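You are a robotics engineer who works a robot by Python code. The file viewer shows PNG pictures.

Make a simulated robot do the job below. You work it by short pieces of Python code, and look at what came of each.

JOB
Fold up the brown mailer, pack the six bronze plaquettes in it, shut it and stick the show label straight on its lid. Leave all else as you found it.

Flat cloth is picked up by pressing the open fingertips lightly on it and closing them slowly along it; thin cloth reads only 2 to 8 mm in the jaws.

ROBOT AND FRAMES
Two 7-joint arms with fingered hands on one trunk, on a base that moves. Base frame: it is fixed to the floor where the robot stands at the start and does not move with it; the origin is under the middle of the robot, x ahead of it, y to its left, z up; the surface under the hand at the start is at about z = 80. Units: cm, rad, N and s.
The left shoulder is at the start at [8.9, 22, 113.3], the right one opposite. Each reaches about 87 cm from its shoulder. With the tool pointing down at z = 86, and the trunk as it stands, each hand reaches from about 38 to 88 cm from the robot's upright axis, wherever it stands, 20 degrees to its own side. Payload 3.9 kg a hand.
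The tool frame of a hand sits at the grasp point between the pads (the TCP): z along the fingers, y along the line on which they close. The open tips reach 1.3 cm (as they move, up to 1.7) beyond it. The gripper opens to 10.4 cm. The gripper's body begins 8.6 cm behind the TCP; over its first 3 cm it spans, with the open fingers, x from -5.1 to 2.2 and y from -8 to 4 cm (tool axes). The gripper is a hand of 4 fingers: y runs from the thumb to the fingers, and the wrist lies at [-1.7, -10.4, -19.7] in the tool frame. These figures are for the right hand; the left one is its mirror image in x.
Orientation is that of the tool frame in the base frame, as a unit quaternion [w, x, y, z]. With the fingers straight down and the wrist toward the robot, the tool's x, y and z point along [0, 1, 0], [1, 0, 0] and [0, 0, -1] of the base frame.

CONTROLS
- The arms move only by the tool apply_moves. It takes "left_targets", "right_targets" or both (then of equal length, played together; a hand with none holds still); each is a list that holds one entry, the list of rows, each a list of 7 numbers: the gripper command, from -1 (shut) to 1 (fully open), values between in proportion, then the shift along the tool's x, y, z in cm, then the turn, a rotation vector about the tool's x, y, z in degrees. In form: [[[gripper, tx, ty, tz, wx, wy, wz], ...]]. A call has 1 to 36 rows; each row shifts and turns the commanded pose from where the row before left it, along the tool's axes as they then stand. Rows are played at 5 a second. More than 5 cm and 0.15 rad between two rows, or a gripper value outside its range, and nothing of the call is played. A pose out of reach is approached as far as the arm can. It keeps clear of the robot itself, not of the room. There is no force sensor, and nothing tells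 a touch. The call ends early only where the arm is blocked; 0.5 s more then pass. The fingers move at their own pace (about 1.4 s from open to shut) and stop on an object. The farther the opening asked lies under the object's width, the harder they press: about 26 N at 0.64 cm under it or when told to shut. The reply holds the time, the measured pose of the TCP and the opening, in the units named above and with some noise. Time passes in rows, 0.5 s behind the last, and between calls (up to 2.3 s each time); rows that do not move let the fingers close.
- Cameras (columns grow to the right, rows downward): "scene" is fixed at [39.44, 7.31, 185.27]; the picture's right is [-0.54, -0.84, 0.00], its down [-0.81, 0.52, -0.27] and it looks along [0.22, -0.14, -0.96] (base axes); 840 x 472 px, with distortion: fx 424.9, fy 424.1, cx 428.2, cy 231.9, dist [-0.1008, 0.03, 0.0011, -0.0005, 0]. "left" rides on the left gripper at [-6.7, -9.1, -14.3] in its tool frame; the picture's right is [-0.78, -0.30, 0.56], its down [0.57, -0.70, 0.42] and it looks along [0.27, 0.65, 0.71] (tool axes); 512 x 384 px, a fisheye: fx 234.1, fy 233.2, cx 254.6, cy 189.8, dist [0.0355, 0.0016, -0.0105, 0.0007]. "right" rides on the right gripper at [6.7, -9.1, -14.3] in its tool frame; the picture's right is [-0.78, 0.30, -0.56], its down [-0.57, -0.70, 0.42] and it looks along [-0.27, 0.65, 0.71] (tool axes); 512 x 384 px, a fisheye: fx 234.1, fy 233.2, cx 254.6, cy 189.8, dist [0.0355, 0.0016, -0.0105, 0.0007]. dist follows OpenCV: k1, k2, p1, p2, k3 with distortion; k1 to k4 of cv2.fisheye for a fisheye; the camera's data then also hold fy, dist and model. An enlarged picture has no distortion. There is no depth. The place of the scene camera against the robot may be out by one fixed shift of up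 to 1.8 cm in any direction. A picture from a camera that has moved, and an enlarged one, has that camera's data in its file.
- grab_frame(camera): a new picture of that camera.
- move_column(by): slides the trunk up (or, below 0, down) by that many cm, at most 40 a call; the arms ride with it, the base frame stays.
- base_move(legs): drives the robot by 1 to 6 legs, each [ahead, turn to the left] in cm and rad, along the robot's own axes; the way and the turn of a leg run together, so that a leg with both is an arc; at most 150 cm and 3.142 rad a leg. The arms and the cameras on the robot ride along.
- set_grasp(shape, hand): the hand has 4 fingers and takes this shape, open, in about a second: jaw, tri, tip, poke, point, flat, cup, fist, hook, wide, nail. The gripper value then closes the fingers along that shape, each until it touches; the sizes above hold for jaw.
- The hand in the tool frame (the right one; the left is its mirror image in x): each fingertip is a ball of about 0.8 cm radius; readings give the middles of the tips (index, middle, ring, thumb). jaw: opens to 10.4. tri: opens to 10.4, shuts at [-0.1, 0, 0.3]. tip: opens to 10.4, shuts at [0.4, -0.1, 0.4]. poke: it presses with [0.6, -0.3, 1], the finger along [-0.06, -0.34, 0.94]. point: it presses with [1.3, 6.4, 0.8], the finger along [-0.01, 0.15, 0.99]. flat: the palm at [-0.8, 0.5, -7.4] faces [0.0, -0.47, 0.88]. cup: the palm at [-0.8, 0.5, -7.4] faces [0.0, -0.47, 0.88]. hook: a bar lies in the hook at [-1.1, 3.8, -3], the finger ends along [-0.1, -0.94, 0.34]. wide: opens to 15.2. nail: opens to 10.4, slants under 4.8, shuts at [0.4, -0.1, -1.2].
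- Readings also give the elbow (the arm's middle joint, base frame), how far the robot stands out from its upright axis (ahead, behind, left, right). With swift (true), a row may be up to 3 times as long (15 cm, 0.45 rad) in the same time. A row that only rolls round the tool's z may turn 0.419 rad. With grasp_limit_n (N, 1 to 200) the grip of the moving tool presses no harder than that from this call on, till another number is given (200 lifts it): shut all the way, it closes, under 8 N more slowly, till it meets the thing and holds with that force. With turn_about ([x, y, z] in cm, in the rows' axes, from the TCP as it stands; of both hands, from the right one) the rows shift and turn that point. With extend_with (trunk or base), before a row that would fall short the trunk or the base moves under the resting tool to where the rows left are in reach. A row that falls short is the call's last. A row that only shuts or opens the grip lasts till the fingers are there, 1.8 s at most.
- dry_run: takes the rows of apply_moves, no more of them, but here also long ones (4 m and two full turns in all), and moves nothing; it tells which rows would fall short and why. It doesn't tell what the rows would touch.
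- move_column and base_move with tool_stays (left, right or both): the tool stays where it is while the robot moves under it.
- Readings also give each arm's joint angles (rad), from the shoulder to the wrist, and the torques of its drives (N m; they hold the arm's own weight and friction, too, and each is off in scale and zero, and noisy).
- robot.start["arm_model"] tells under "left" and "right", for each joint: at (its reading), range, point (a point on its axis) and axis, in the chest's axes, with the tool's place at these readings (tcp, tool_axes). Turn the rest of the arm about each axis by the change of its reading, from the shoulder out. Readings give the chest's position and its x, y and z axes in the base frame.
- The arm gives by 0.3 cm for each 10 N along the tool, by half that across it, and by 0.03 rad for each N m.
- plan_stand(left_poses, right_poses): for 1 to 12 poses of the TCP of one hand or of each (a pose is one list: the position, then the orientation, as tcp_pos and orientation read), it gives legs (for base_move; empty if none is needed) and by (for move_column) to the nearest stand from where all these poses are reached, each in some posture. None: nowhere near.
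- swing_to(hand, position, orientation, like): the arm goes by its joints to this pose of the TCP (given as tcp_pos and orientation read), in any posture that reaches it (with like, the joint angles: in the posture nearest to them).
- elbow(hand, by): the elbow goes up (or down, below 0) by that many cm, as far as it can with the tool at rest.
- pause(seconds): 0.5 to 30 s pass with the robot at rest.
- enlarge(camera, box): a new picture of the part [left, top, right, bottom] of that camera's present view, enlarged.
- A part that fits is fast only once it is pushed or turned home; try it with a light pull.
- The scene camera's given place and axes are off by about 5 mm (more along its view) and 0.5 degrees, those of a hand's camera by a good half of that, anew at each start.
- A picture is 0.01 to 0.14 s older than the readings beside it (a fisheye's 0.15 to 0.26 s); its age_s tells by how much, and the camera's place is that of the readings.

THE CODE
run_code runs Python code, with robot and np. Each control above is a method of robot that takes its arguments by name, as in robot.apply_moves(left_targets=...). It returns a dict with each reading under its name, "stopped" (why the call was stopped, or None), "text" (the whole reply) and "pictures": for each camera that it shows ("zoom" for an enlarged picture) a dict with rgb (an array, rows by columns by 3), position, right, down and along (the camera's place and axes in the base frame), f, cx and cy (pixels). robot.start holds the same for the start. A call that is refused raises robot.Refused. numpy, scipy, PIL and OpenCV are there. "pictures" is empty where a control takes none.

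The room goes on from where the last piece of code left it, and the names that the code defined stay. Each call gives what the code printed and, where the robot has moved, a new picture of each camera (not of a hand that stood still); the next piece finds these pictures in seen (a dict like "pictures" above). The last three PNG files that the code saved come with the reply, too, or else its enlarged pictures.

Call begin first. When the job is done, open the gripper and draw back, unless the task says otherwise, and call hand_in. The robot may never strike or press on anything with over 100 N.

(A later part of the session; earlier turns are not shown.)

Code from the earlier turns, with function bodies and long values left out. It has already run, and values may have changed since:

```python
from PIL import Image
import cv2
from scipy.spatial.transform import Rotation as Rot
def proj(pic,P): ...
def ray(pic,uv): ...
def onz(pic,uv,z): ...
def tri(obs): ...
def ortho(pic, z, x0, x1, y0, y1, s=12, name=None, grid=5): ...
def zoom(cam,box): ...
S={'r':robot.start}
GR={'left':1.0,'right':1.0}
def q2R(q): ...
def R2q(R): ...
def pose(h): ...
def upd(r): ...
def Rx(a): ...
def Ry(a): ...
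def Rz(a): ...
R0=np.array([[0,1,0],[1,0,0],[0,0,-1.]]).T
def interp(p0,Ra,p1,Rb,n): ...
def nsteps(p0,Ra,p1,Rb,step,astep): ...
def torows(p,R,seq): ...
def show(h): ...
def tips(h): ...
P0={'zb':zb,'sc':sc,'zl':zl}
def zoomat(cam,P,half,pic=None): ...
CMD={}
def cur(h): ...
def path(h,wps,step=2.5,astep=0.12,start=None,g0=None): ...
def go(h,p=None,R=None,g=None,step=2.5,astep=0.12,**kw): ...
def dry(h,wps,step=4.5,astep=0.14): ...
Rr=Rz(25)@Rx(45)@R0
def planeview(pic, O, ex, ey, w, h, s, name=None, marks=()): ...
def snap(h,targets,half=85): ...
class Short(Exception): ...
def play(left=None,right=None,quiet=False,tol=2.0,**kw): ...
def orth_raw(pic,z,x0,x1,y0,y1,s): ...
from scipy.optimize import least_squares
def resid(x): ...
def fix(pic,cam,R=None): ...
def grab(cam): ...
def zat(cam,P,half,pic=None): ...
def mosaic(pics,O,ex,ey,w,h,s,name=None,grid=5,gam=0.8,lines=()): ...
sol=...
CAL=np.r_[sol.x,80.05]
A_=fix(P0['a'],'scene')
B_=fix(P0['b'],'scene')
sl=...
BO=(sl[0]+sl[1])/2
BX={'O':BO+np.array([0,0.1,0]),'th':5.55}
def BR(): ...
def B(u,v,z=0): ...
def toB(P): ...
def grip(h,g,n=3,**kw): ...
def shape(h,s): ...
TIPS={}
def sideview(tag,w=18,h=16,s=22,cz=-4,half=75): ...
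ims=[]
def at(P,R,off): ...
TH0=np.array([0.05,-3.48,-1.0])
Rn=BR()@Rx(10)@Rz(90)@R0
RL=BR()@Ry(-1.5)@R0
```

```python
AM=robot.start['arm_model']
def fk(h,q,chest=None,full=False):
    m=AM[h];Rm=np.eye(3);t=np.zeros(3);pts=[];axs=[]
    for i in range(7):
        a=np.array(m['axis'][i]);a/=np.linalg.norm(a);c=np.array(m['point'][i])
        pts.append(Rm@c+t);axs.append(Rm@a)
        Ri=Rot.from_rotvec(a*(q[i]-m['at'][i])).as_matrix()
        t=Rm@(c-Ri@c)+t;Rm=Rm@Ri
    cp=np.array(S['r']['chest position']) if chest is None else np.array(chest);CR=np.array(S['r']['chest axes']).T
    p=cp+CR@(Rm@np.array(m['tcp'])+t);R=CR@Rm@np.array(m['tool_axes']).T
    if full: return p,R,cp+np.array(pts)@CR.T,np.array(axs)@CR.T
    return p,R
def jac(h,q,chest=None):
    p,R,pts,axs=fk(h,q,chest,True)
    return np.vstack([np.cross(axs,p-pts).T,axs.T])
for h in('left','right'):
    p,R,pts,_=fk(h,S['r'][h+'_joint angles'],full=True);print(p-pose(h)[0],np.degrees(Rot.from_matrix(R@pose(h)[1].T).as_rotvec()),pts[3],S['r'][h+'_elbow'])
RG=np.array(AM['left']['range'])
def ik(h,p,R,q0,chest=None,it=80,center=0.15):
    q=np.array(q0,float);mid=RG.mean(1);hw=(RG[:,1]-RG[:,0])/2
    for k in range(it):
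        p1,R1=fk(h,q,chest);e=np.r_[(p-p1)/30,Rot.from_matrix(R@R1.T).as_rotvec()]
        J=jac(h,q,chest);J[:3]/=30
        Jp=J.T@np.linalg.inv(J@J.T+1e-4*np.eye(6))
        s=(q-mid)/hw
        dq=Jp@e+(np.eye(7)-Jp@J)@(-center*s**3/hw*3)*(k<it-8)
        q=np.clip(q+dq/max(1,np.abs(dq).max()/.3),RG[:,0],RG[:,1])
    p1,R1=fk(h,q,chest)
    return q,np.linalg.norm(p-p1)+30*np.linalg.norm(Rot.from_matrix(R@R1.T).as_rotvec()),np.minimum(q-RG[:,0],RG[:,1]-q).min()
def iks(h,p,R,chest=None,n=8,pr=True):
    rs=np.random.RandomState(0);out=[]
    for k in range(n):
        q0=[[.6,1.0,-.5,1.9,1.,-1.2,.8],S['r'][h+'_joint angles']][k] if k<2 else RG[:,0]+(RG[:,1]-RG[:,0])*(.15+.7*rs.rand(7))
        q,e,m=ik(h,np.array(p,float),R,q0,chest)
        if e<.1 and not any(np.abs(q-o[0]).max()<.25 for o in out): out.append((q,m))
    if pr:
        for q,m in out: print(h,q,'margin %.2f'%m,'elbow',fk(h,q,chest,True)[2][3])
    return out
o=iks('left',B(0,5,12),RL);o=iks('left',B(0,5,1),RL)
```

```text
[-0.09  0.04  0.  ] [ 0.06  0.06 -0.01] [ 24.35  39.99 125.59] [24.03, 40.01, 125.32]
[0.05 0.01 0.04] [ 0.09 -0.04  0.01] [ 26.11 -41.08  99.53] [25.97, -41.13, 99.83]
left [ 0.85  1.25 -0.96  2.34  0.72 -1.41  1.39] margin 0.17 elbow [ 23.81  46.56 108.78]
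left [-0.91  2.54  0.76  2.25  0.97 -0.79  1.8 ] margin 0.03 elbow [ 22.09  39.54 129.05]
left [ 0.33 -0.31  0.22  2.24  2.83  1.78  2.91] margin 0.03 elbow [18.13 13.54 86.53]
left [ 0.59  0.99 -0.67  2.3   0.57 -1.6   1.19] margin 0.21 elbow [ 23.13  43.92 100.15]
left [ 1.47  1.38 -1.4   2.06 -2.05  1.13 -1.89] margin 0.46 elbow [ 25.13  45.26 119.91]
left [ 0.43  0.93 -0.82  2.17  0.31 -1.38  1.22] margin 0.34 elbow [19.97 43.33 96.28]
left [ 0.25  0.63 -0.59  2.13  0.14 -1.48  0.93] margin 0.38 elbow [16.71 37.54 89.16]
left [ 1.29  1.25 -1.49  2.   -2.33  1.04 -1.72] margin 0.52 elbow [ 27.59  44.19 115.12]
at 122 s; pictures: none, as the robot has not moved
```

```python
def swing(h,p,R,like):
    r=upd(robot.swing_to(hand=h,position=[float(v) for v in p],orientation=R2q(R),like=[float(v) for v in like]))
    CMD.pop(h,None)
    if r['stopped']: print('STOPPED',r['stopped']);raise Short()
    CMD[h]=(np.array(p,float),R) if np.linalg.norm(pose(h)[0]-p)<.4 else pose(h)
    show(h);return r
go('left',[55,22,100],RL)
q,e,m=ik('left',np.array([56,22,98.]),RL,[.59,.99,-.67,2.3,.57,-1.6,1.19]);print(q,e,m)
swing('left',[56,22,98],RL,q)
play(right=path('right',[(at(B(0,-30.5,4),Rn,TH0),Rn)],3),left=path('left',[(B(0,5,12),RL),(B(0,5,3),RL)],3))
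go('left',B(0,5,1.0),step=0.7)
print(tips('left'),S['r']['right_fingertips'])
TH0=np.array(S['r']['right_fingertips'][3])
go('right',at(B(0,-30.3,1.6),Rn,TH0),step=1)
for z in [1.2,1.05,0.9,0.75]:
    r=go('right',at(B(0,-30.3,z),Rn,TH0),quiet=True);print(z,toB(tips('right')[3]),np.array(r['right_joint torques']))
z=zat('right',B(0,-29,0),60)
```

```text
left t 123.3 pos [ 54.97  21.97 100.09] err [-0.03 -0.03  0.09] rot err [-0.48 -0.06  0.2 ] w 10.38 q [-0.76  2.32  0.8   2.21  1.28 -0.86  1.39]
[ 0.93  1.44 -0.86  2.28  0.98 -1.31  1.24] 1.7957685652172903e-14 0.23247559020318986
left t 126.7 pos [55.84 22.03 97.94] x [-0.1  1.  -0. ] y [0.99 0.1  0.03] z [ 0.03 -0.   -1.  ] w 10.38 q [0.894, 1.422, -0.82, 2.281, 0.96, -1.321, 1.232] elb [21.2, 48.35, 113.38]
left t 128.4 pos [53.55 16.18 82.82] err [ 0.04 -0.12 -0.18] rot err [-0.23 -0.13  0.12] w 10.38 q [ 0.73  1.17 -1.11  2.23  0.46 -1.28  1.45]
right t 128.4 pos [ 56.69 -15.53  83.66] err [ 0.05 -0.09  0.04] rot err [ 0.01 -0.27  0.18] w 5.22 q [ 0.68  0.84 -0.5   1.57  1.78 -1.41 -1.11]
left t 129.3 pos [53.65 16.29 81.24] err [ 0.14 -0.01  0.24] rot err [-0.13 -0.53  0.12] w 10.37 q [ 0.7   1.15 -1.13  2.2   0.41 -1.26  1.46]
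[[59.54 15.67 81.12]
 [59.55 17.92 81.03]
 [59.29 20.4  81.48]
 [47.54 15.74 80.88]] [[0.99, 3.26, -0.9], [-1.05, -0.41, -4.63], [-3.06, -0.68, -5.35], [0.03, -3.44, -1.15]]
right t 130.3 pos [ 56.5  -15.31  81.13] err [-0.1  -0.05  0.07] rot err [ 0.01 -0.27  0.18] w 5.22 q [ 0.66  0.81 -0.52  1.54  1.76 -1.39 -1.14]
1.2 [ -0.14 -30.15   1.31] [16.43  9.42  8.63  4.15  0.09  0.35  0.07]
1.05 [ -0.13 -30.39   1.11] [17.37  8.4   8.55  3.94  0.16  0.27  0.08]
0.9 [ -0.07 -30.37   0.97] [16.93  8.73  8.86  3.98  0.18  0.31  0.04]
0.75 [ -0.05 -30.33   0.93] [16.73  7.79  7.47  3.53  0.11  0.23  0.02]
at 134 s; pictures: scene, right, left, 231_zoom.png
```

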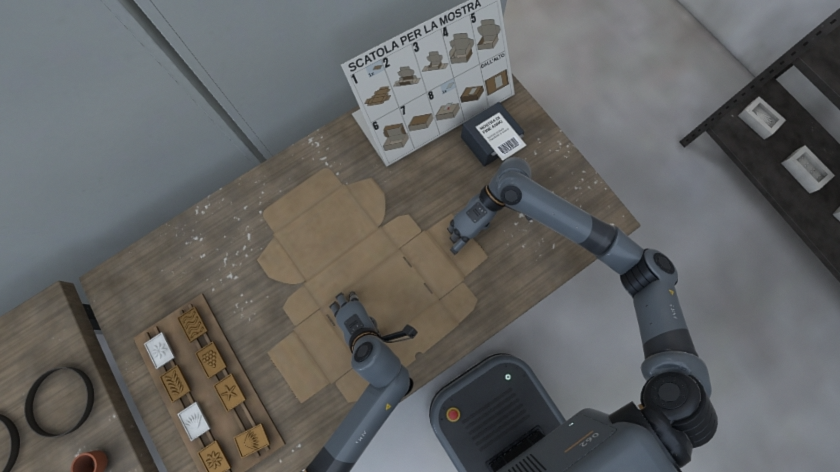

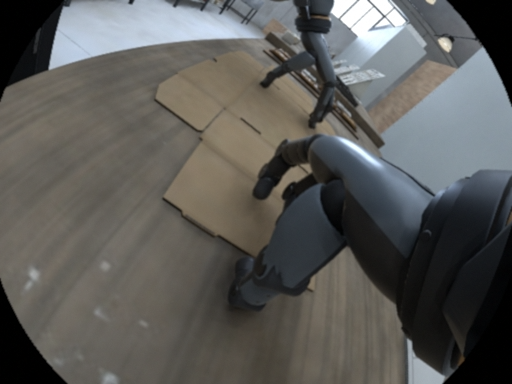

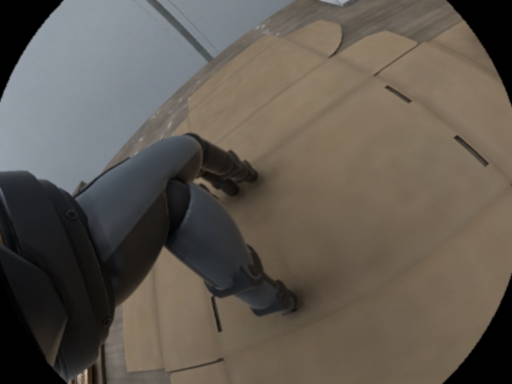

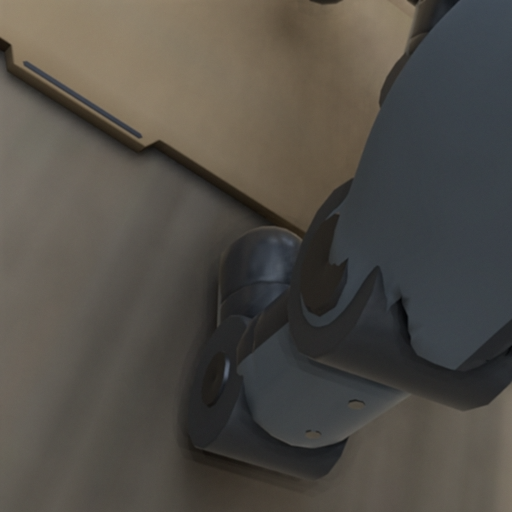

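```python
for v in [-29.5,-29.1,-28.8,-28.6]:
    r=go('right',at(B(0,v,0.72),Rn,TH0),step=0.3,quiet=True);print(v,toB(tips('right')[3]),np.array(r['right_joint torques']))
z=zat('right',B(0,-29,0),60)
r=go('right',at(B(0,-28.4,2.4),Rn,TH0),step=0.4);print(toB(tips('right')[3]))
z=zat('right',B(0,-29,1),60)
```

```text
-29.5 [  0.1  -29.7    0.93] [15.4   7.32  7.4   3.82  0.18  0.49  0.  ]
-29.1 [ -0.12 -29.26   0.86] [16.02  6.08  7.27  3.85  0.43  0.54  0.  ]
-28.8 [ -0.02 -29.18   0.9 ] [14.46  5.14  5.92  4.44  0.78  0.84  0.07]
-28.6 [ -0.02 -29.12   0.82] [15.47  3.13  6.33  4.59  1.06  0.93 -0.02]
right t 141.9 pos [ 56.43 -13.62  82.  ] err [ 0.01 -0.25  0.14] rot err [-0.22 -0.26 -0.05] w 5.26 q [ 0.67  0.8  -0.53  1.57  1.73 -1.38 -1.09]
[  0.02 -28.67   2.32]
at 143 s; pictures: scene, right, 238_zoom.png, 241_zoom.png
```

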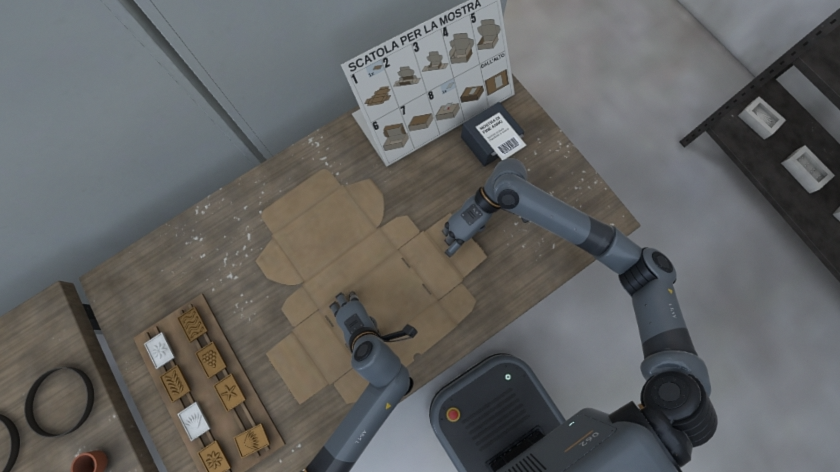

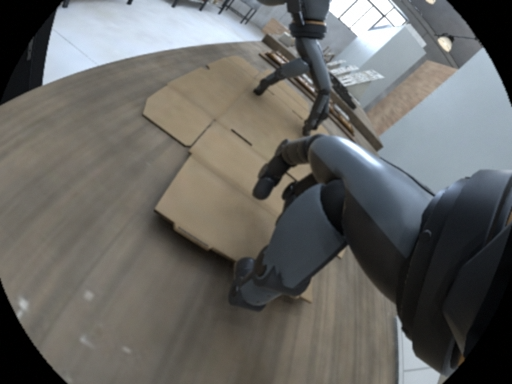

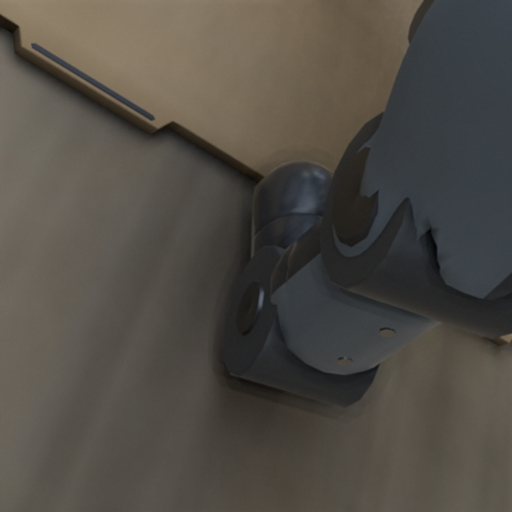

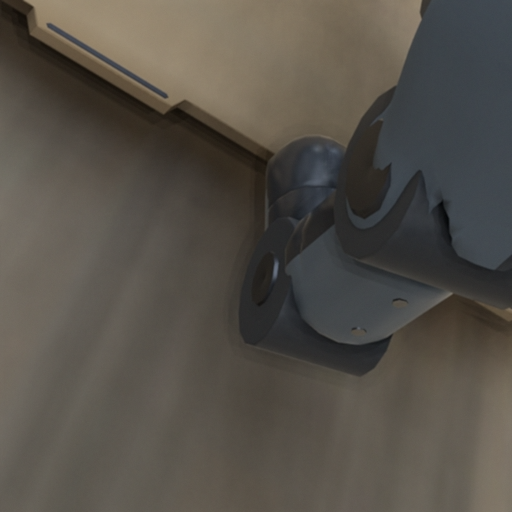

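```python
go('left',B(0,5,0.8))
hv=-12.35+0.4
def arcR(phi,rad=16.05,tilt=0):
    R=BR()@Rx(10-tilt)@Rz(90)@R0
    e=np.array([0,hv-rad*np.cos(np.radians(phi)),0.1+rad*np.sin(np.radians(phi))])+Rx(-tilt)@np.array([0,-0.5,0.65])
    return at(B(*e),R,TH0),R
wps=[arcR(phi,tilt=max(0,phi-8)*0.6) for phi in range(8,42,3)]
print(toB(cur('right')[0]),toB(wps[0][0]))
r=play(right=path('right',wps))
print(np.array(r['right_joint torques']))
z=zat('left',B(0,-18,4),110)
```

```text
left t 145.1 pos [53.73 16.26 81.26] err [ 0.22 -0.04  0.46] rot err [-0.08  0.04  0.04] w 9.36 q [ 0.71  1.15 -1.13  2.2   0.42 -1.26  1.46]
[  0.03 -24.81   1.86] [  0.03 -24.76   2.45]
right t 148.8 pos [56.11 -9.76 89.69] err [ 0.05 -0.07 -0.  ] rot err [ 0.51 -0.19 -0.01] w 5.2 q [ 0.93  0.8  -0.7   1.73  1.55 -1.51 -0.72]
[18.6   6.35  9.31  2.52 -0.43  0.52 -0.04]
at 149 s; pictures: scene, right, 246_zoom.png
```

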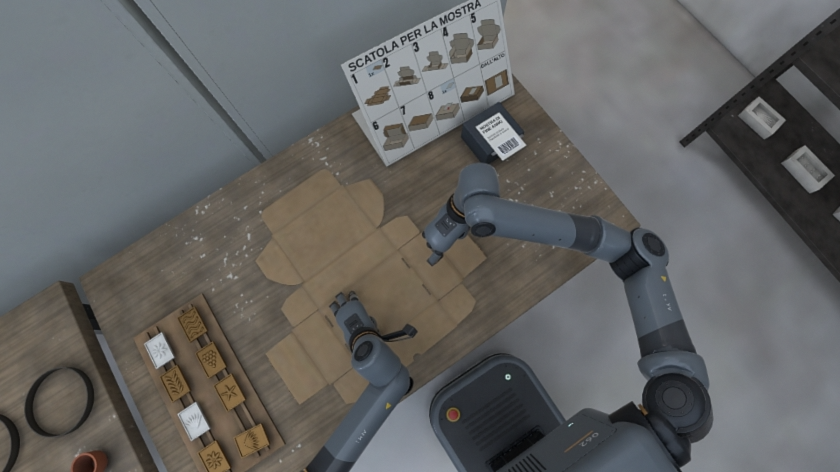

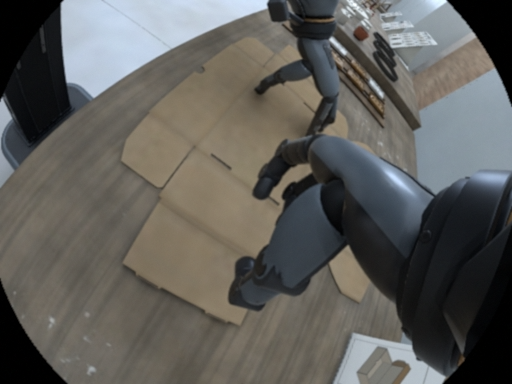

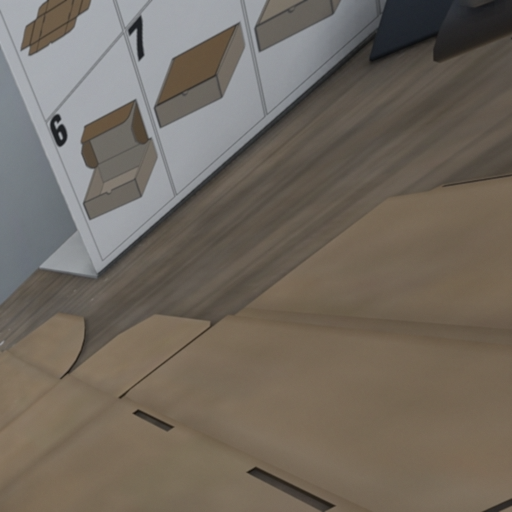

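```python
print(S['r']['left_fingertips'])
go('right',B(0,-34,14),Rn)
pr=grab('right');zr=zat('right',B(0,-22,0),75,pr)
zs=zat('scene',B(0,-20,0),70)
```

```text
[[-1.2, 5.79, 0.33], [1.13, 5.95, 0.37], [3.53, 6.02, -0.04], [0.04, -5.8, 0.12]]
right t 153.1 pos [ 57.35 -22.54  94.07] err [ 0.07 -0.02  0.07] rot err [ 0.58 -0.21 -0.16] w 5.2 q [ 0.76  0.97 -0.35  1.52  1.93 -1.62 -1.08]
at 154 s; pictures: scene, right, 250_zoom.png, 252_zoom.png
```

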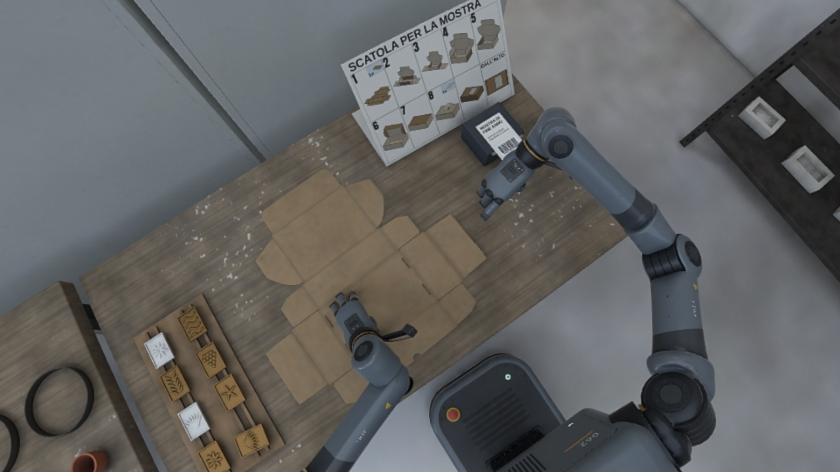

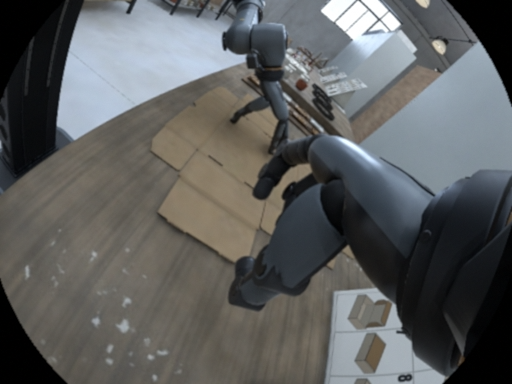

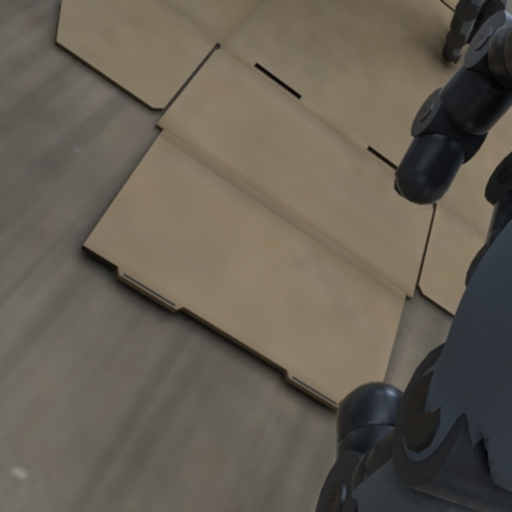

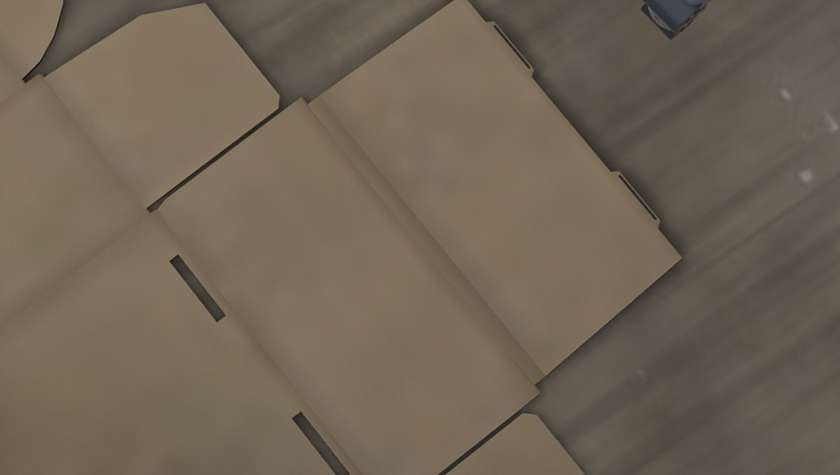

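```python
pairs={'inner front':((83,245),(682,258)),'outer front':((157,125),(540,392)),'outer back':((413,296),(303,97)),'slotF outer front..':((301,96),(301,411)),'earF':((162,109),(524,413))}
for k,(u,v) in pairs.items():
    p,res=tri([(zr,u),(zs,v)]);print(k,toB(p),res)
print(toB(onz(zs,[[177,255],[169,260],[225,316],[217,322]],80.2).mean(0)))
```

```text
inner front [ -7.35 -28.     0.62] [0.02 0.02]
outer front [ -8.   -19.81   0.22] [0.04 0.04]
outer back [  7.94 -19.84   0.48] [0. 0.]
slotF outer front.. [ -2.59 -11.52   0.58] [0. 0.]
earF [ -8.27 -18.74   0.25] [0.03 0.03]
[  4.2  -11.29   0.2 ]
at 154 s; pictures: none, as the robot has not moved
```

```python
BX['O']=B(0,0.43,0)
def arcR(phi,hv=-20.55,rad=7.85,tilt=0):
    R=BR()@Rx(10-tilt)@Rz(90)@R0
    e=np.array([0,hv-rad*np.cos(np.radians(phi)),0.1+rad*np.sin(np.radians(phi))])+Rx(-tilt)@np.array([0,-0.5,0.65])
    return at(B(*e),R,TH0),R
play(right=path('right',[(at(B(0,-30.3,3),Rn,TH0),Rn)],2.5)+path('right',[(at(B(0,-30.3,.95),Rn,TH0),Rn),(at(B(0,-29.1,.9),Rn,TH0),Rn)],.5,start=(at(B(0,-30.3,3),Rn,TH0),Rn)))
wps=[arcR(phi,tilt=max(0,phi-10)*0.4) for phi in range(4,33,3)]
r=play(right=path('right',wps))
print(np.array(r['right_joint torques']))
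```

```text
right t 159.2 pos [ 56.42 -13.74  80.42] err [-0.03 -0.1   0.06] rot err [ 0.13 -0.35 -0.17] w 5.19 q [ 0.65  0.78 -0.53  1.54  1.72 -1.37 -1.13]
right t 161.8 pos [ 56.38 -12.59  83.86] err [ 0.06 -0.25  0.05] rot err [ 0.48 -0.28 -0.05] w 5.2 q [ 0.74  0.8  -0.59  1.65  1.63 -1.41 -0.95]
[16.86  4.46  7.85  4.83  0.75  1.27  0.14]
at 162 s; pictures: scene, right
```

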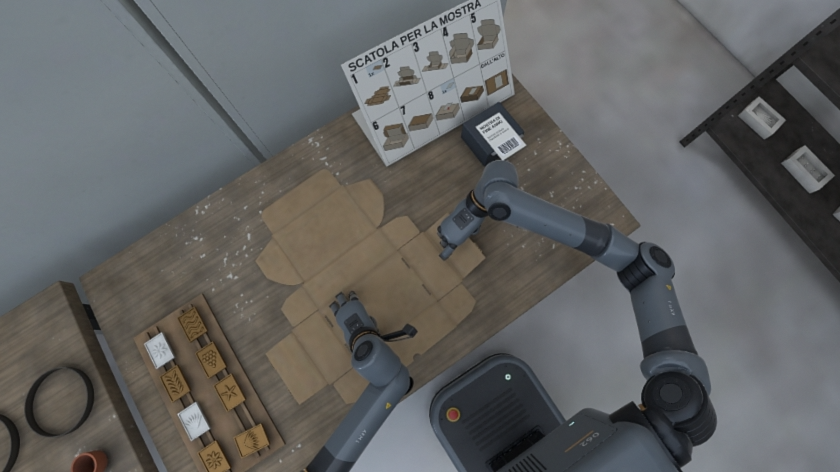

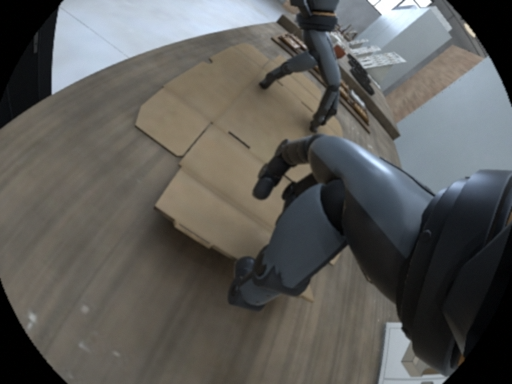

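```python
wps=[arcR(phi,tilt=max(0,phi-10)*0.4) for phi in range(34,72,4)]
r=play(right=path('right',wps))
print(np.array(r['right_joint torques']))
z1=zat('right',B(0,-22,4),110)
p,R=cur('right')
r=play(right=path('right',[(p+BR()@[0,-2,1.5],R),(p+BR()@[0,-9,3],Rn)],1))
robot.pause(seconds=2)
zr=zat('right',B(0,-22,2),90)
zs=zat('scene',B(0,-20,0),70)
```

```text
right t 166.3 pos [55.96 -8.56 86.55] err [ 0.01 -0.04  0.22] rot err [ 0.12 -0.49 -0.18] w 5.23 q [ 0.93  0.74 -0.78  1.71  1.44 -1.5  -0.68]
[17.06  3.73  8.12  3.41  0.05  0.89  0.06]
right t 169.6 pos [ 56.73 -17.55  89.27] err [-0.09 -0.08 -0.06] rot err [ 0.36 -0.45 -0.18] w 5.23 q [ 0.71  0.89 -0.42  1.6   1.84 -1.5  -1.05]
at 173 s; pictures: scene, right, 259_zoom.png, 263_zoom.png, 265_zoom.png
```

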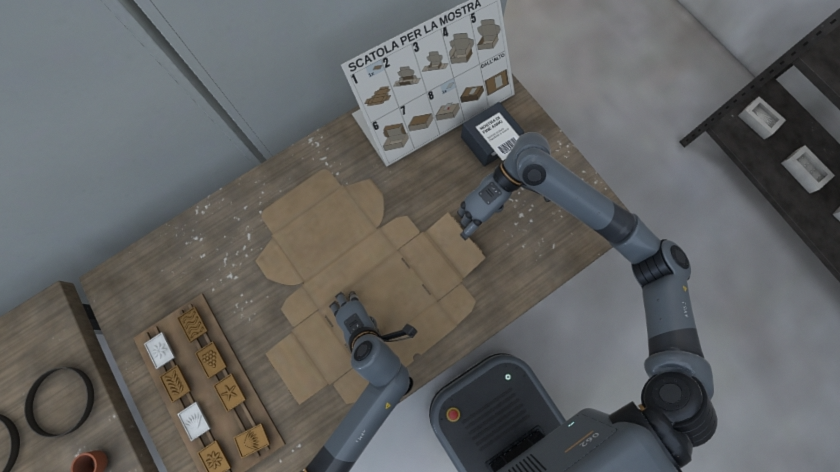

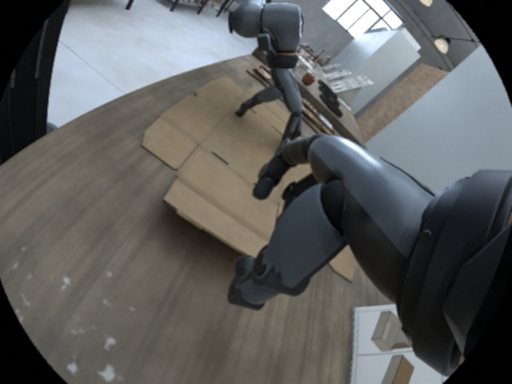

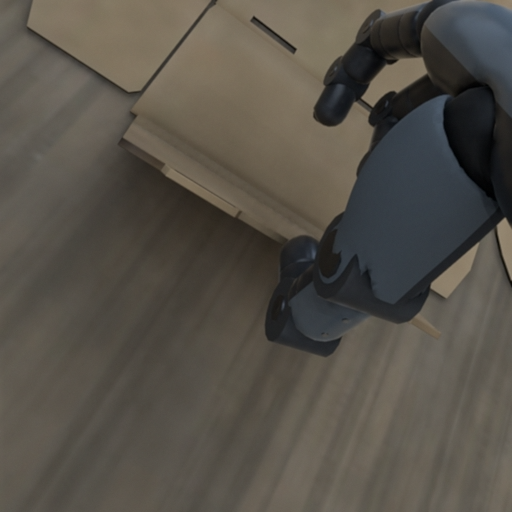

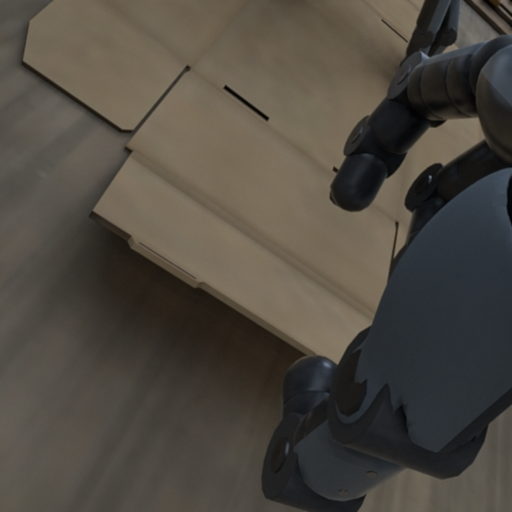

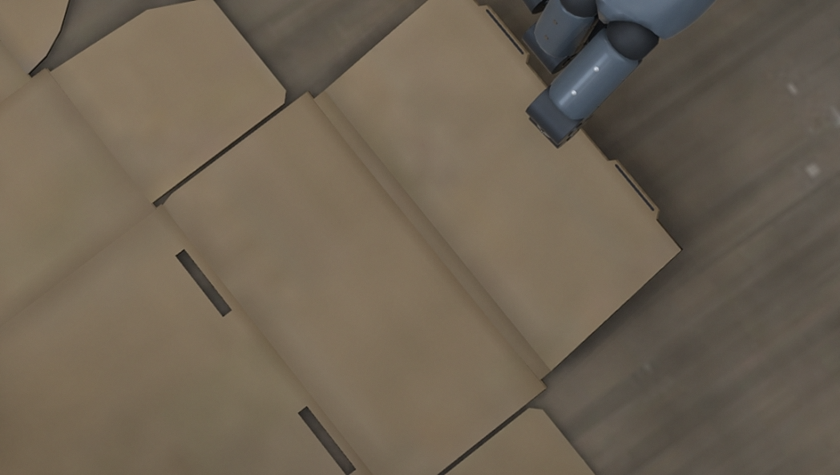

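```python
pairs={'inner front':((92,211),(682,250)),'outer front':((125,147),(546,388))}
for k,(u,v) in pairs.items():
    p,res=tri([(zr,u),(zs,v)]);print(k,toB(p),res)
print(toB(onz(zs,[[184,249],[175,255],[232,310],[224,317]],80.2).mean(0)))
ANG=dict(F=0,Bk=0,FR=0,FL=0,BR=0,BL=0,R1=0,R2=0,R3=0,L1=0,L2=0,L3=0,lid=0,tuck=0,WR=0,WL=0)
def T_(R=np.eye(3),t=(0,0,0)):
    M=np.eye(4);M[:3,:3]=R;M[:3,3]=t;return M
def panels(A=None):
    # each panel: local x = outward from its hinge, y = along hinge, z = inner normal
    A={**ANG,**(A or {})};out={}
    base=T_(BR(),BX['O']+[0,0,.1])
    def child(par,o,yaw,a): return par@T_(Rz(yaw)@Ry(-a),[o[0],o[1],0])
    def add(n,M,poly): out[n]=(M,(M@np.array([[x,y,0,1] for x,y in poly+poly[:1]]).T).T[:,:3])
    add('floor',base,[(-8,-12.35),(8,-12.35),(8,12.35),(-8,12.35)])
    for n,o,yaw in(('F',(-8,0),180),('Bk',(8,0),0)):
        M=child(base,o,yaw,A[n]);add(n,M,[(0,-12.07),(7.78,-12.07),(7.78,12.07),(0,12.07)])
        for s in(1,-1):
            e=n[0]+('L' if s*(1 if n=='Bk' else -1)>0 else 'R')
            E=child(M,(0,12.07*s),90*s,A[e]);add(e,E,[(x,-y*s) for x,y in[(0,.25),(7.2,.25),(7.5,.6),(7.5,5.95),(5,7.2),(0,7.55)]])
        if n=='Bk':
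            L=child(M,(7.78,0),0,A['lid']);add('lid',L,[(0,-11.3),(15.55,-11.3),(15.55,11.3),(0,11.3)])
            add('tuck',child(L,(15.55,0),0,A['tuck']),[(0,-10.8),(5.3,-10.8),(6.6,-10.2),(7.15,-8.9),(7.15,8.9),(6.6,10.2),(5.3,10.8),(0,10.8)])
            for s,e in((1,'WL'),(-1,'WR')):
                add(e,child(L,(0,11.3*s),90*s,A[e]),[(x,-y*s) for x,y in[(0,.3),(1.2,.5),(2.4,1.1),(3.5,1.95),(4.6,3.2),(5.8,4.8),(6.9,6.85),(6.9,12.45),(0,14.85)]])
    for s,n in((1,'L'),(-1,'R')):
        M=child(base,(0,12.35*s),90*s,A[n+'1']);add(n+'1',M,[(0,-8.05),(7.9,-8.05),(7.9,8.05),(0,8.05)])
        M=child(M,(7.9,0),0,A[n+'2']);add(n+'2',M,[(0,-7.65),(.65,-7.65),(.65,7.65),(0,7.65)])
        M=child(M,(.65,0),0,A[n+'3']);add(n+'3',M,[(0,-7.65),(7.65,-7.35),(7.65,7.35),(0,7.65)])
        for u in(-4.2,4.2): add('slot%s%d'%(n,u>0),base,[(u-1.65,11.5*s),(u+1.65,11.5*s),(u+1.65,11.95*s),(u-1.65,11.95*s)])
    return out
def over(pic,name=None,A=None,only=None,pts=(),gam=.8,up=1):
    im=np.clip((pic['rgb']/255.)**gam*255,0,255).astype(np.uint8).copy()
    if up!=1: im=cv2.resize(im,None,fx=up,fy=up,interpolation=cv2.INTER_CUBIC)
    for n,(M,P) in panels(A).items():
        if only is not None and n not in only: continue
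        Q=np.concatenate([np.linspace(P[i],P[i+1],6) for i in range(len(P)-1)])
        if ((Q-pic['position'])@pic['along']<1).any(): continue
        cv2.polylines(im,[np.clip((proj(pic,Q)+.5)*up*16-8,-1e6,1e6).astype(np.int32)],False,(0,255,255),1,cv2.LINE_AA,4)
    for p in pts: cv2.circle(im,tuple(((proj(pic,p)[0]+.5)*up).astype(int).tolist()),3,(255,0,0),-1)
    if name: Image.fromarray(im).save(name)
    return im
def fitang(obs,keys,base=False):
    # obs: (pic, uv, panel, (x,y))
    O0=BX['O'].copy();t0=BX['th']
    def f(x):
        if base: BX['O']=O0+[x[-3],x[-2],0];BX['th']=t0+x[-1]
        Pn=panels(dict(zip(keys,x)))
        return np.concatenate([np.cross((Pn[n][0]@[xy[0],xy[1],0,1])[:3]-pic['position'],ray(pic,uv)[0]) for pic,uv,n,xy in obs])
    s=least_squares(f,[float(ANG[k]) for k in keys]+[0,0,0]*base);r=f(s.x)
    for k,v in zip(keys,s.x): ANG[k]=round(float(v),1)
    print({k:ANG[k] for k in keys},'res',np.linalg.norm(r.reshape(-1,3),axis=1),BX if base else '')
```

```text
inner front [ -7.4  -27.45   4.11] [0. 0.]
outer front [ -8.08 -20.19   0.16] [0.01 0.01]
[  4.18 -11.72   0.2 ]
at 173 s; pictures: none, as the robot has not moved
```

```python
ANG.update(R2=15,R3=14)
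def RF(tilt): return BR()@Ry(-10+tilt)@R0
print(RF(0)[:,1])
def arcF(phi,v=-4,rad=7.65,tilt=0):
    R=RF(tilt)
    e=np.array([-8-rad*np.cos(np.radians(phi)),v,0.1+rad*np.sin(np.radians(phi))])+Ry(tilt)@np.array([-0.5,0,0.65])
    return at(B(*e),R,TH0),R
dry('right',[(B(-14,-10,14),RF(0)),(at(B(-17.5,-4,.9),RF(0),TH0),RF(0)),arcF(30,tilt=8),arcF(65,tilt=22)])
iks('right',at(B(-17.5,-4,.9),RF(0),TH0),RF(0))
RL2=BR()@Rz(-90)@Ry(-1.5)@R0
iks('left',B(0,7,1),RL2)
dry('left',[(B(0,5,6),RL),(B(0,7,6),RL2),(B(0,7,1),RL2)])
```

```text
[0.98 0.1  0.17]
right every row is in reach
right fingertips at the last pose, as now bent (base frame): [[49.4, 8.3, 86.2], [46.7, 5.9, 90.6], [46.8, 4.0, 91.4], [43.0, 6.7, 87.8]]
right [ 0.08  0.13 -1.1   2.06 -0.57 -1.53  0.95] margin 0.45 elbow [ 10.57 -23.21  83.41]
right [ 1.95  0.35 -1.92  2.03 -2.31  1.26 -0.86] margin 0.48 elbow [ 36.14 -17.28 123.8 ]
left [ 0.62  1.1  -0.68  1.83  1.73 -1.14 -0.87] margin 0.69 elbow [ 22.43  45.55 102.97]
left [ 1.    1.25 -1.35  1.5  -0.87  0.91  1.74] margin 1.02 elbow [ 25.13  45.77 110.31]
left every row is in reach
left fingertips at the last pose, as now bent (base frame): [[52.6, 12.7, 80.8], [54.9, 12.8, 80.8], [57.3, 13.1, 81.1], [52.6, 24.4, 80.7]]
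at 177 s; pictures: scene
```

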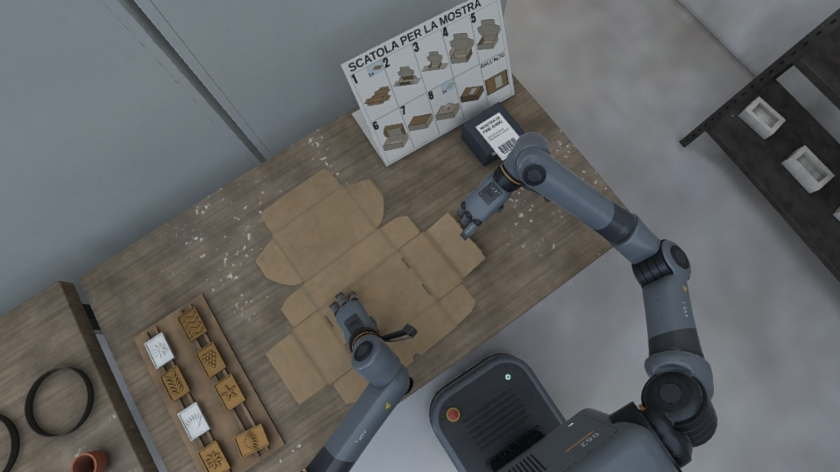

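```python
play(left=path('left',[(B(0,5,6),RL,1),(B(0,7,6),RL2,0.6),(B(0,7,2.5),RL2)]),right=path('right',[(B(-4,-28,14),Rn),(B(-12,-12,12),RF(0)),(at(B(-17.5,-4,3),RF(0),TH0),RF(0))]))
go('left',B(0,7,0.85),step=.6);print(toB(tips('left')))
go('right',at(B(-17.5,-4,.9),RF(0),TH0),step=.6);print(toB(tips('right')))
zr=zat('right',B(-15,-2,0),80);over(zr,'o1.png');
```

```text
left t 184.7 pos [53.28 18.77 82.36] err [ 0.01  0.05 -0.14] rot err [0.01 0.07 0.07] w 8.24 q [ 0.9   1.27 -1.01  1.85  1.96 -0.97 -0.92]
right t 184.7 pos [40.41  6.45 82.56] err [-0.08  0.05  0.1 ] rot err [ 0.26 -0.14 -0.08] w 5.23 q [ 0.43  0.33 -1.25  2.16 -0.29 -1.71  1.25]
left t 185.7 pos [53.28 18.61 81.56] err [ 0.01 -0.11  0.71] rot err [ 0.36 -0.14 -0.16] w 8.24 q [ 0.89  1.25 -1.02  1.84  1.93 -0.96 -0.92]
[[-1.17  1.95  1.2 ]
 [ 1.07  2.01  1.41]
 [ 3.39  2.03  1.67]
 [ 0.04 12.12  1.21]]
right t 187.6 pos [40.54  6.42 80.47] err [0.05 0.02 0.11] rot err [ 0.34 -0.22 -0.07] w 5.18 q [ 0.41  0.35 -1.27  2.12 -0.31 -1.66  1.28]
[[-10.81  -3.03   1.94]
 [-15.09  -5.08   4.95]
 [-15.49  -7.1    5.6 ]
 [-17.52  -4.04   0.95]]
at 188 s; pictures: scene, right, left, o1.png
```

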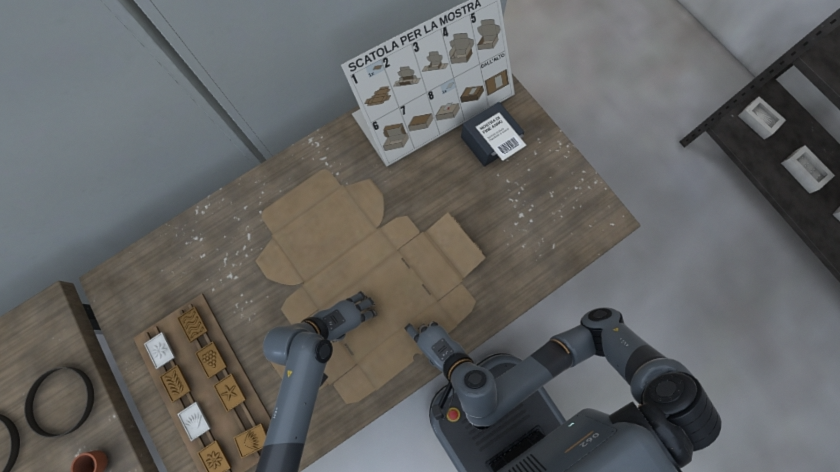

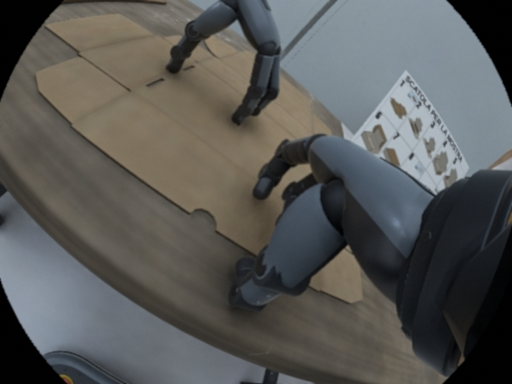

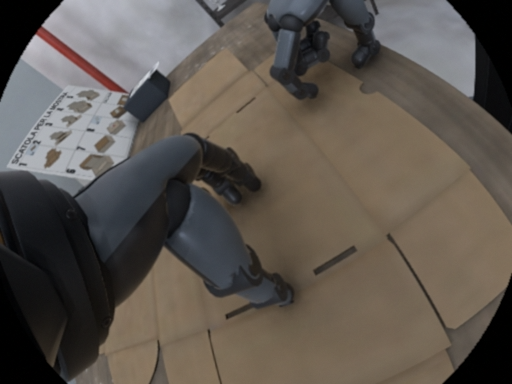

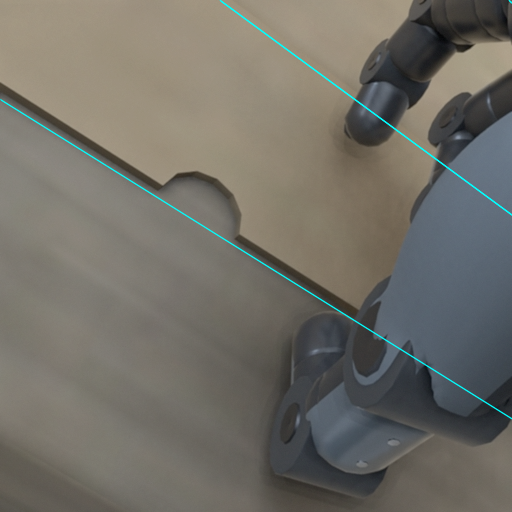

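```python
play(right=path('right',[(at(B(-17.5,-4,.75),RF(0),TH0),RF(0)),(at(B(-16.05,-4,.72),RF(0),TH0),RF(0))],.3))
r=play(right=path('right',[arcF(phi,rad=7.6,tilt=max(0,phi-10)*0.4) for phi in range(3,34,3)]))
print(np.array(r['right_joint torques']))
over(grab('left'),'o1.png',dict(F=33),up=2);
```

```text
right t 189.3 pos [41.76  6.62 80.44] err [-0.18  0.08  0.26] rot err [0.32 0.11 0.01] w 5.22 q [ 0.44  0.35 -1.25  2.1  -0.27 -1.64  1.28]
right t 192.0 pos [43.23  6.59 83.79] err [ 0.15 -0.06 -0.07] rot err [ 0.06 -0.25 -0.12] w 5.25 q [ 0.5   0.25 -1.09  2.09 -0.06 -1.79  1.15]
[10.85 -4.46  4.88  5.54 -1.34  0.5   0.08]
at 192 s; pictures: scene, right, o1.png
```

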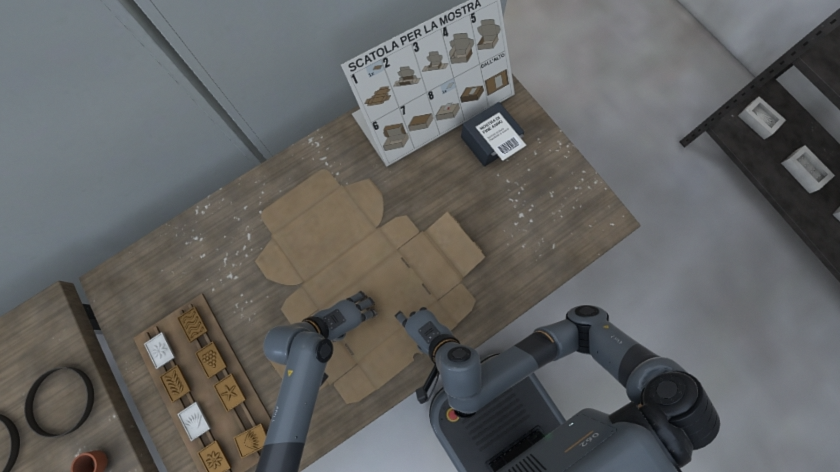

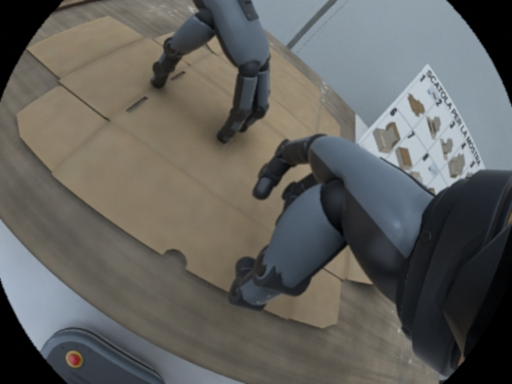

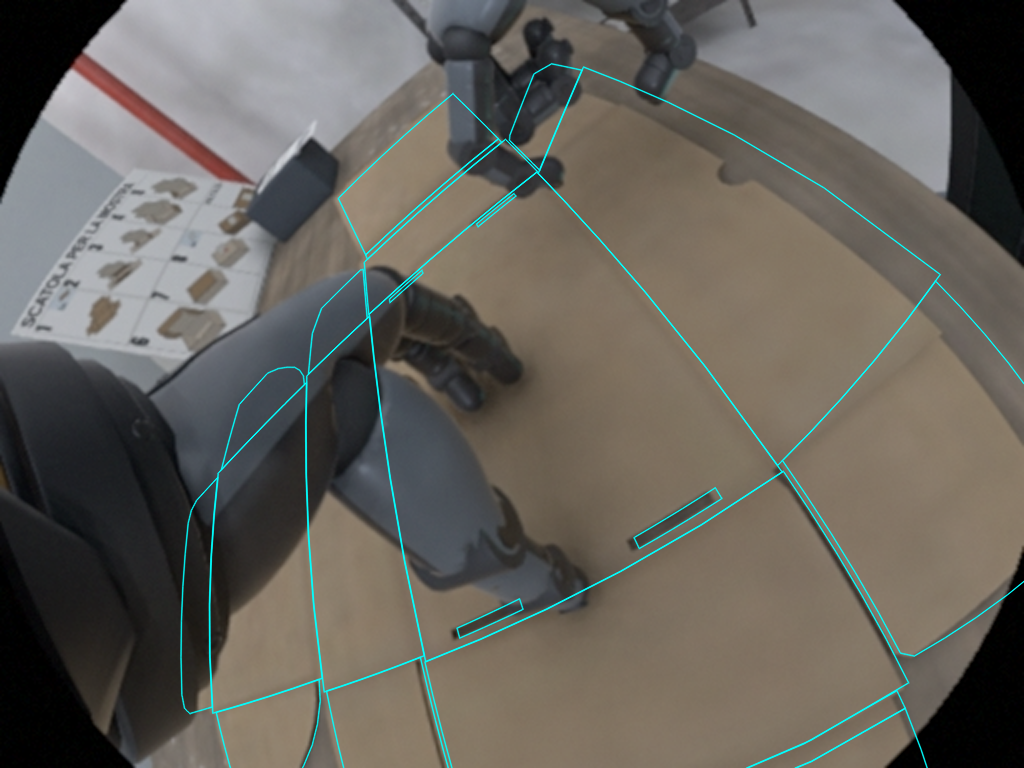

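```python
play(right=path('right',[(at(B(-17.2,-4,3),RF(0),TH0),RF(0))],1.5),quiet=True)
play(right=path('right',[(at(B(-17.0,-4,.72),RF(0),TH0),RF(0))],.5),quiet=True)
for u in [-16.4,-16.1,-15.85,-15.65]:
    r=go('right',at(B(u,-4,0.70),RF(0),TH0),step=0.3,quiet=True);print(u,toB(tips('right')[3]),np.array(r['right_joint torques']))
z=zat('right',B(-16,-4,0),50)
r=play(right=path('right',[arcF(phi,rad=7.2,tilt=0) for phi in range(2,14,2)]));print(toB(tips('right')[3]),np.array(r['right_joint torques']))
z=zat('left',B(-16,-4,1),45)
```

```text
-16.4 [-16.54  -3.87   0.95] [ 8.05 -2.3   4.63  3.72 -0.72  0.09 -0.1 ]
-16.1 [-16.27  -3.88   0.89] [ 7.97 -1.54  4.55  3.34 -0.57  0.01 -0.1 ]
-15.85 [-16.23  -3.89   0.98] [ 8.32 -1.22  4.98  3.21 -0.97 -0.03 -0.03]
-15.65 [-15.83  -3.85   0.9 ] [ 9.2  -0.98  5.81  3.03 -1.25  0.55  0.05]
right t 198.6 pos [42.56  6.53 81.63] err [ 0.12 -0.06 -0.08] rot err [ 0.35 -0.39  0.01] w 5.24 q [ 0.45  0.33 -1.22  2.1  -0.27 -1.66  1.25]
[-15.39  -3.94   2.02] [10.02 -4.49  5.02  5.59 -1.43  0.19  0.09]
at 199 s; pictures: scene, right, 287_zoom.png, 290_zoom.png
```

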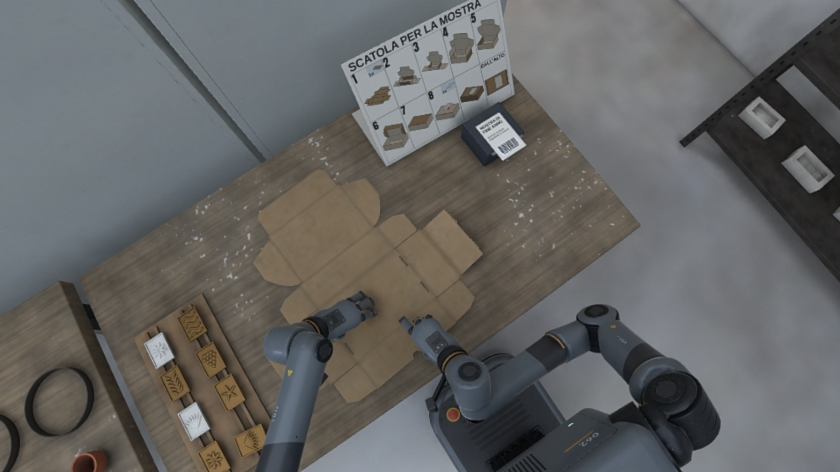

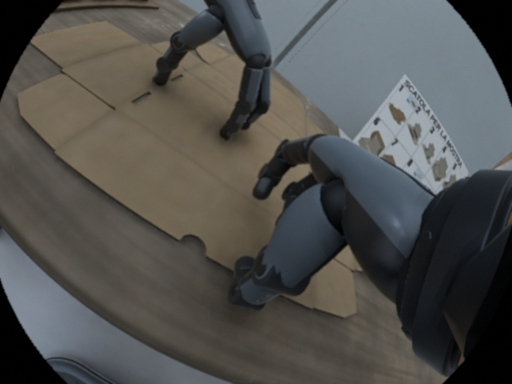

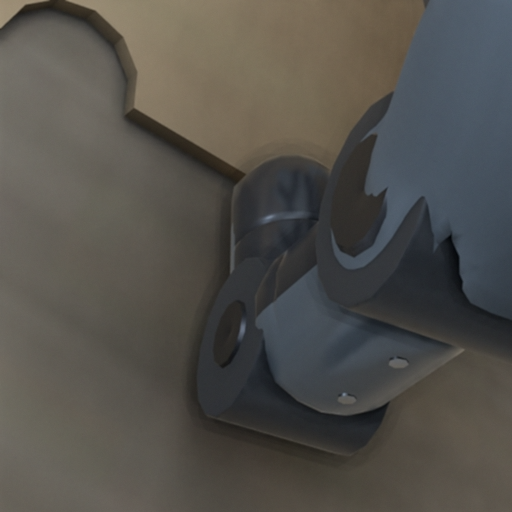

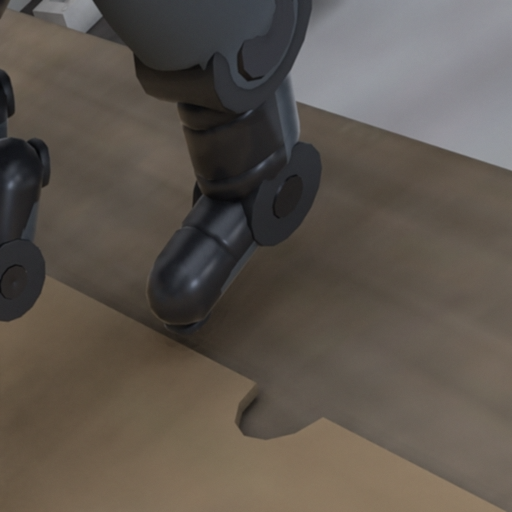

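```python
play(left=path('left',[(B(0,7,8),RL2,1),(B(0,20,16),RL2)]),right=path('right',[(at(B(-19,-4,6),RF(0),TH0),RF(0))]))
def locate(pics,which=((1,1),(1,-1),(-1,1),(-1,-1)),win=2.5,pr=True):
    M=[];Q=[]
    for pic in pics:
        for su,sv in which:
            m=np.array([4.2*su,11.72*sv]);O=B(m[0],m[1],.15);s=20
            im=mosaic([pic],O,BR()[:,0],BR()[:,1],3.3+2*win,2*win,s,grid=0,gam=1).astype(np.float32)
            if (im.sum(2)==0).mean()>.02: continue
            g=im[...,0]/np.median(im[...,0])
            T=np.ones((29,86),np.float32);T[10:19,10:76]=.4
            c=cv2.matchTemplate(g,T,cv2.TM_CCOEFF_NORMED);j,i=np.unravel_index(c.argmax(),c.shape)
            if c[j,i]<.6: continue
            d=np.array([(i+43)/s-(1.65+win),win-(j+14.5)/s]);M.append(m);Q.append(m+d)
    M=np.array(M);Q=np.array(Q)
    if len(np.unique(M,axis=0))<2: print('too few',M,Q);return
    a=M-M.mean(0);b=Q-Q.mean(0);t=np.degrees(np.arctan2((a[:,0]*b[:,1]-a[:,1]*b[:,0]).sum(),(a*b).sum()))
    o=Q.mean(0)-Rz(t)[:2,:2]@M.mean(0);res=np.linalg.norm(Q-(M@Rz(t)[:2,:2].T+o),axis=1)
    BX['O']=B(o[0],o[1],0);BX['th']+=t
    if pr: print('moved',o,round(t,2),'res',res,BX)
zs=zat('scene',B(0,0,0),100);locate([zs]);locate([zs]);over(zs,'o1.png');
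```

```text
left t 201.6 pos [52.08 31.67 95.75] err [ 0.06  0.01 -0.25] rot err [ 0.13 -0.04  0.07] w 9.31 q [ 0.93  1.58 -0.81  1.75  2.3  -1.3  -1.13]
right t 201.6 pos [39.05  6.17 85.46] err [ 0.05 -0.08 -0.  ] rot err [ 0.27 -0.3  -0.08] w 5.24 q [ 0.46  0.31 -1.26  2.24 -0.29 -1.81  1.24]
moved [0.5  0.02] 1.46 res [0. 0.] {'O': array([54.45, 11.83, 80.  ]), 'th': np.float64(7.0054715337923845)}
moved [ 0.   -0.03] 0.0 res [0. 0.] {'O': array([54.45, 11.8 , 80.  ]), 'th': np.float64(7.0054715337923845)}
at 202 s; pictures: scene, right, left, o1.png
```

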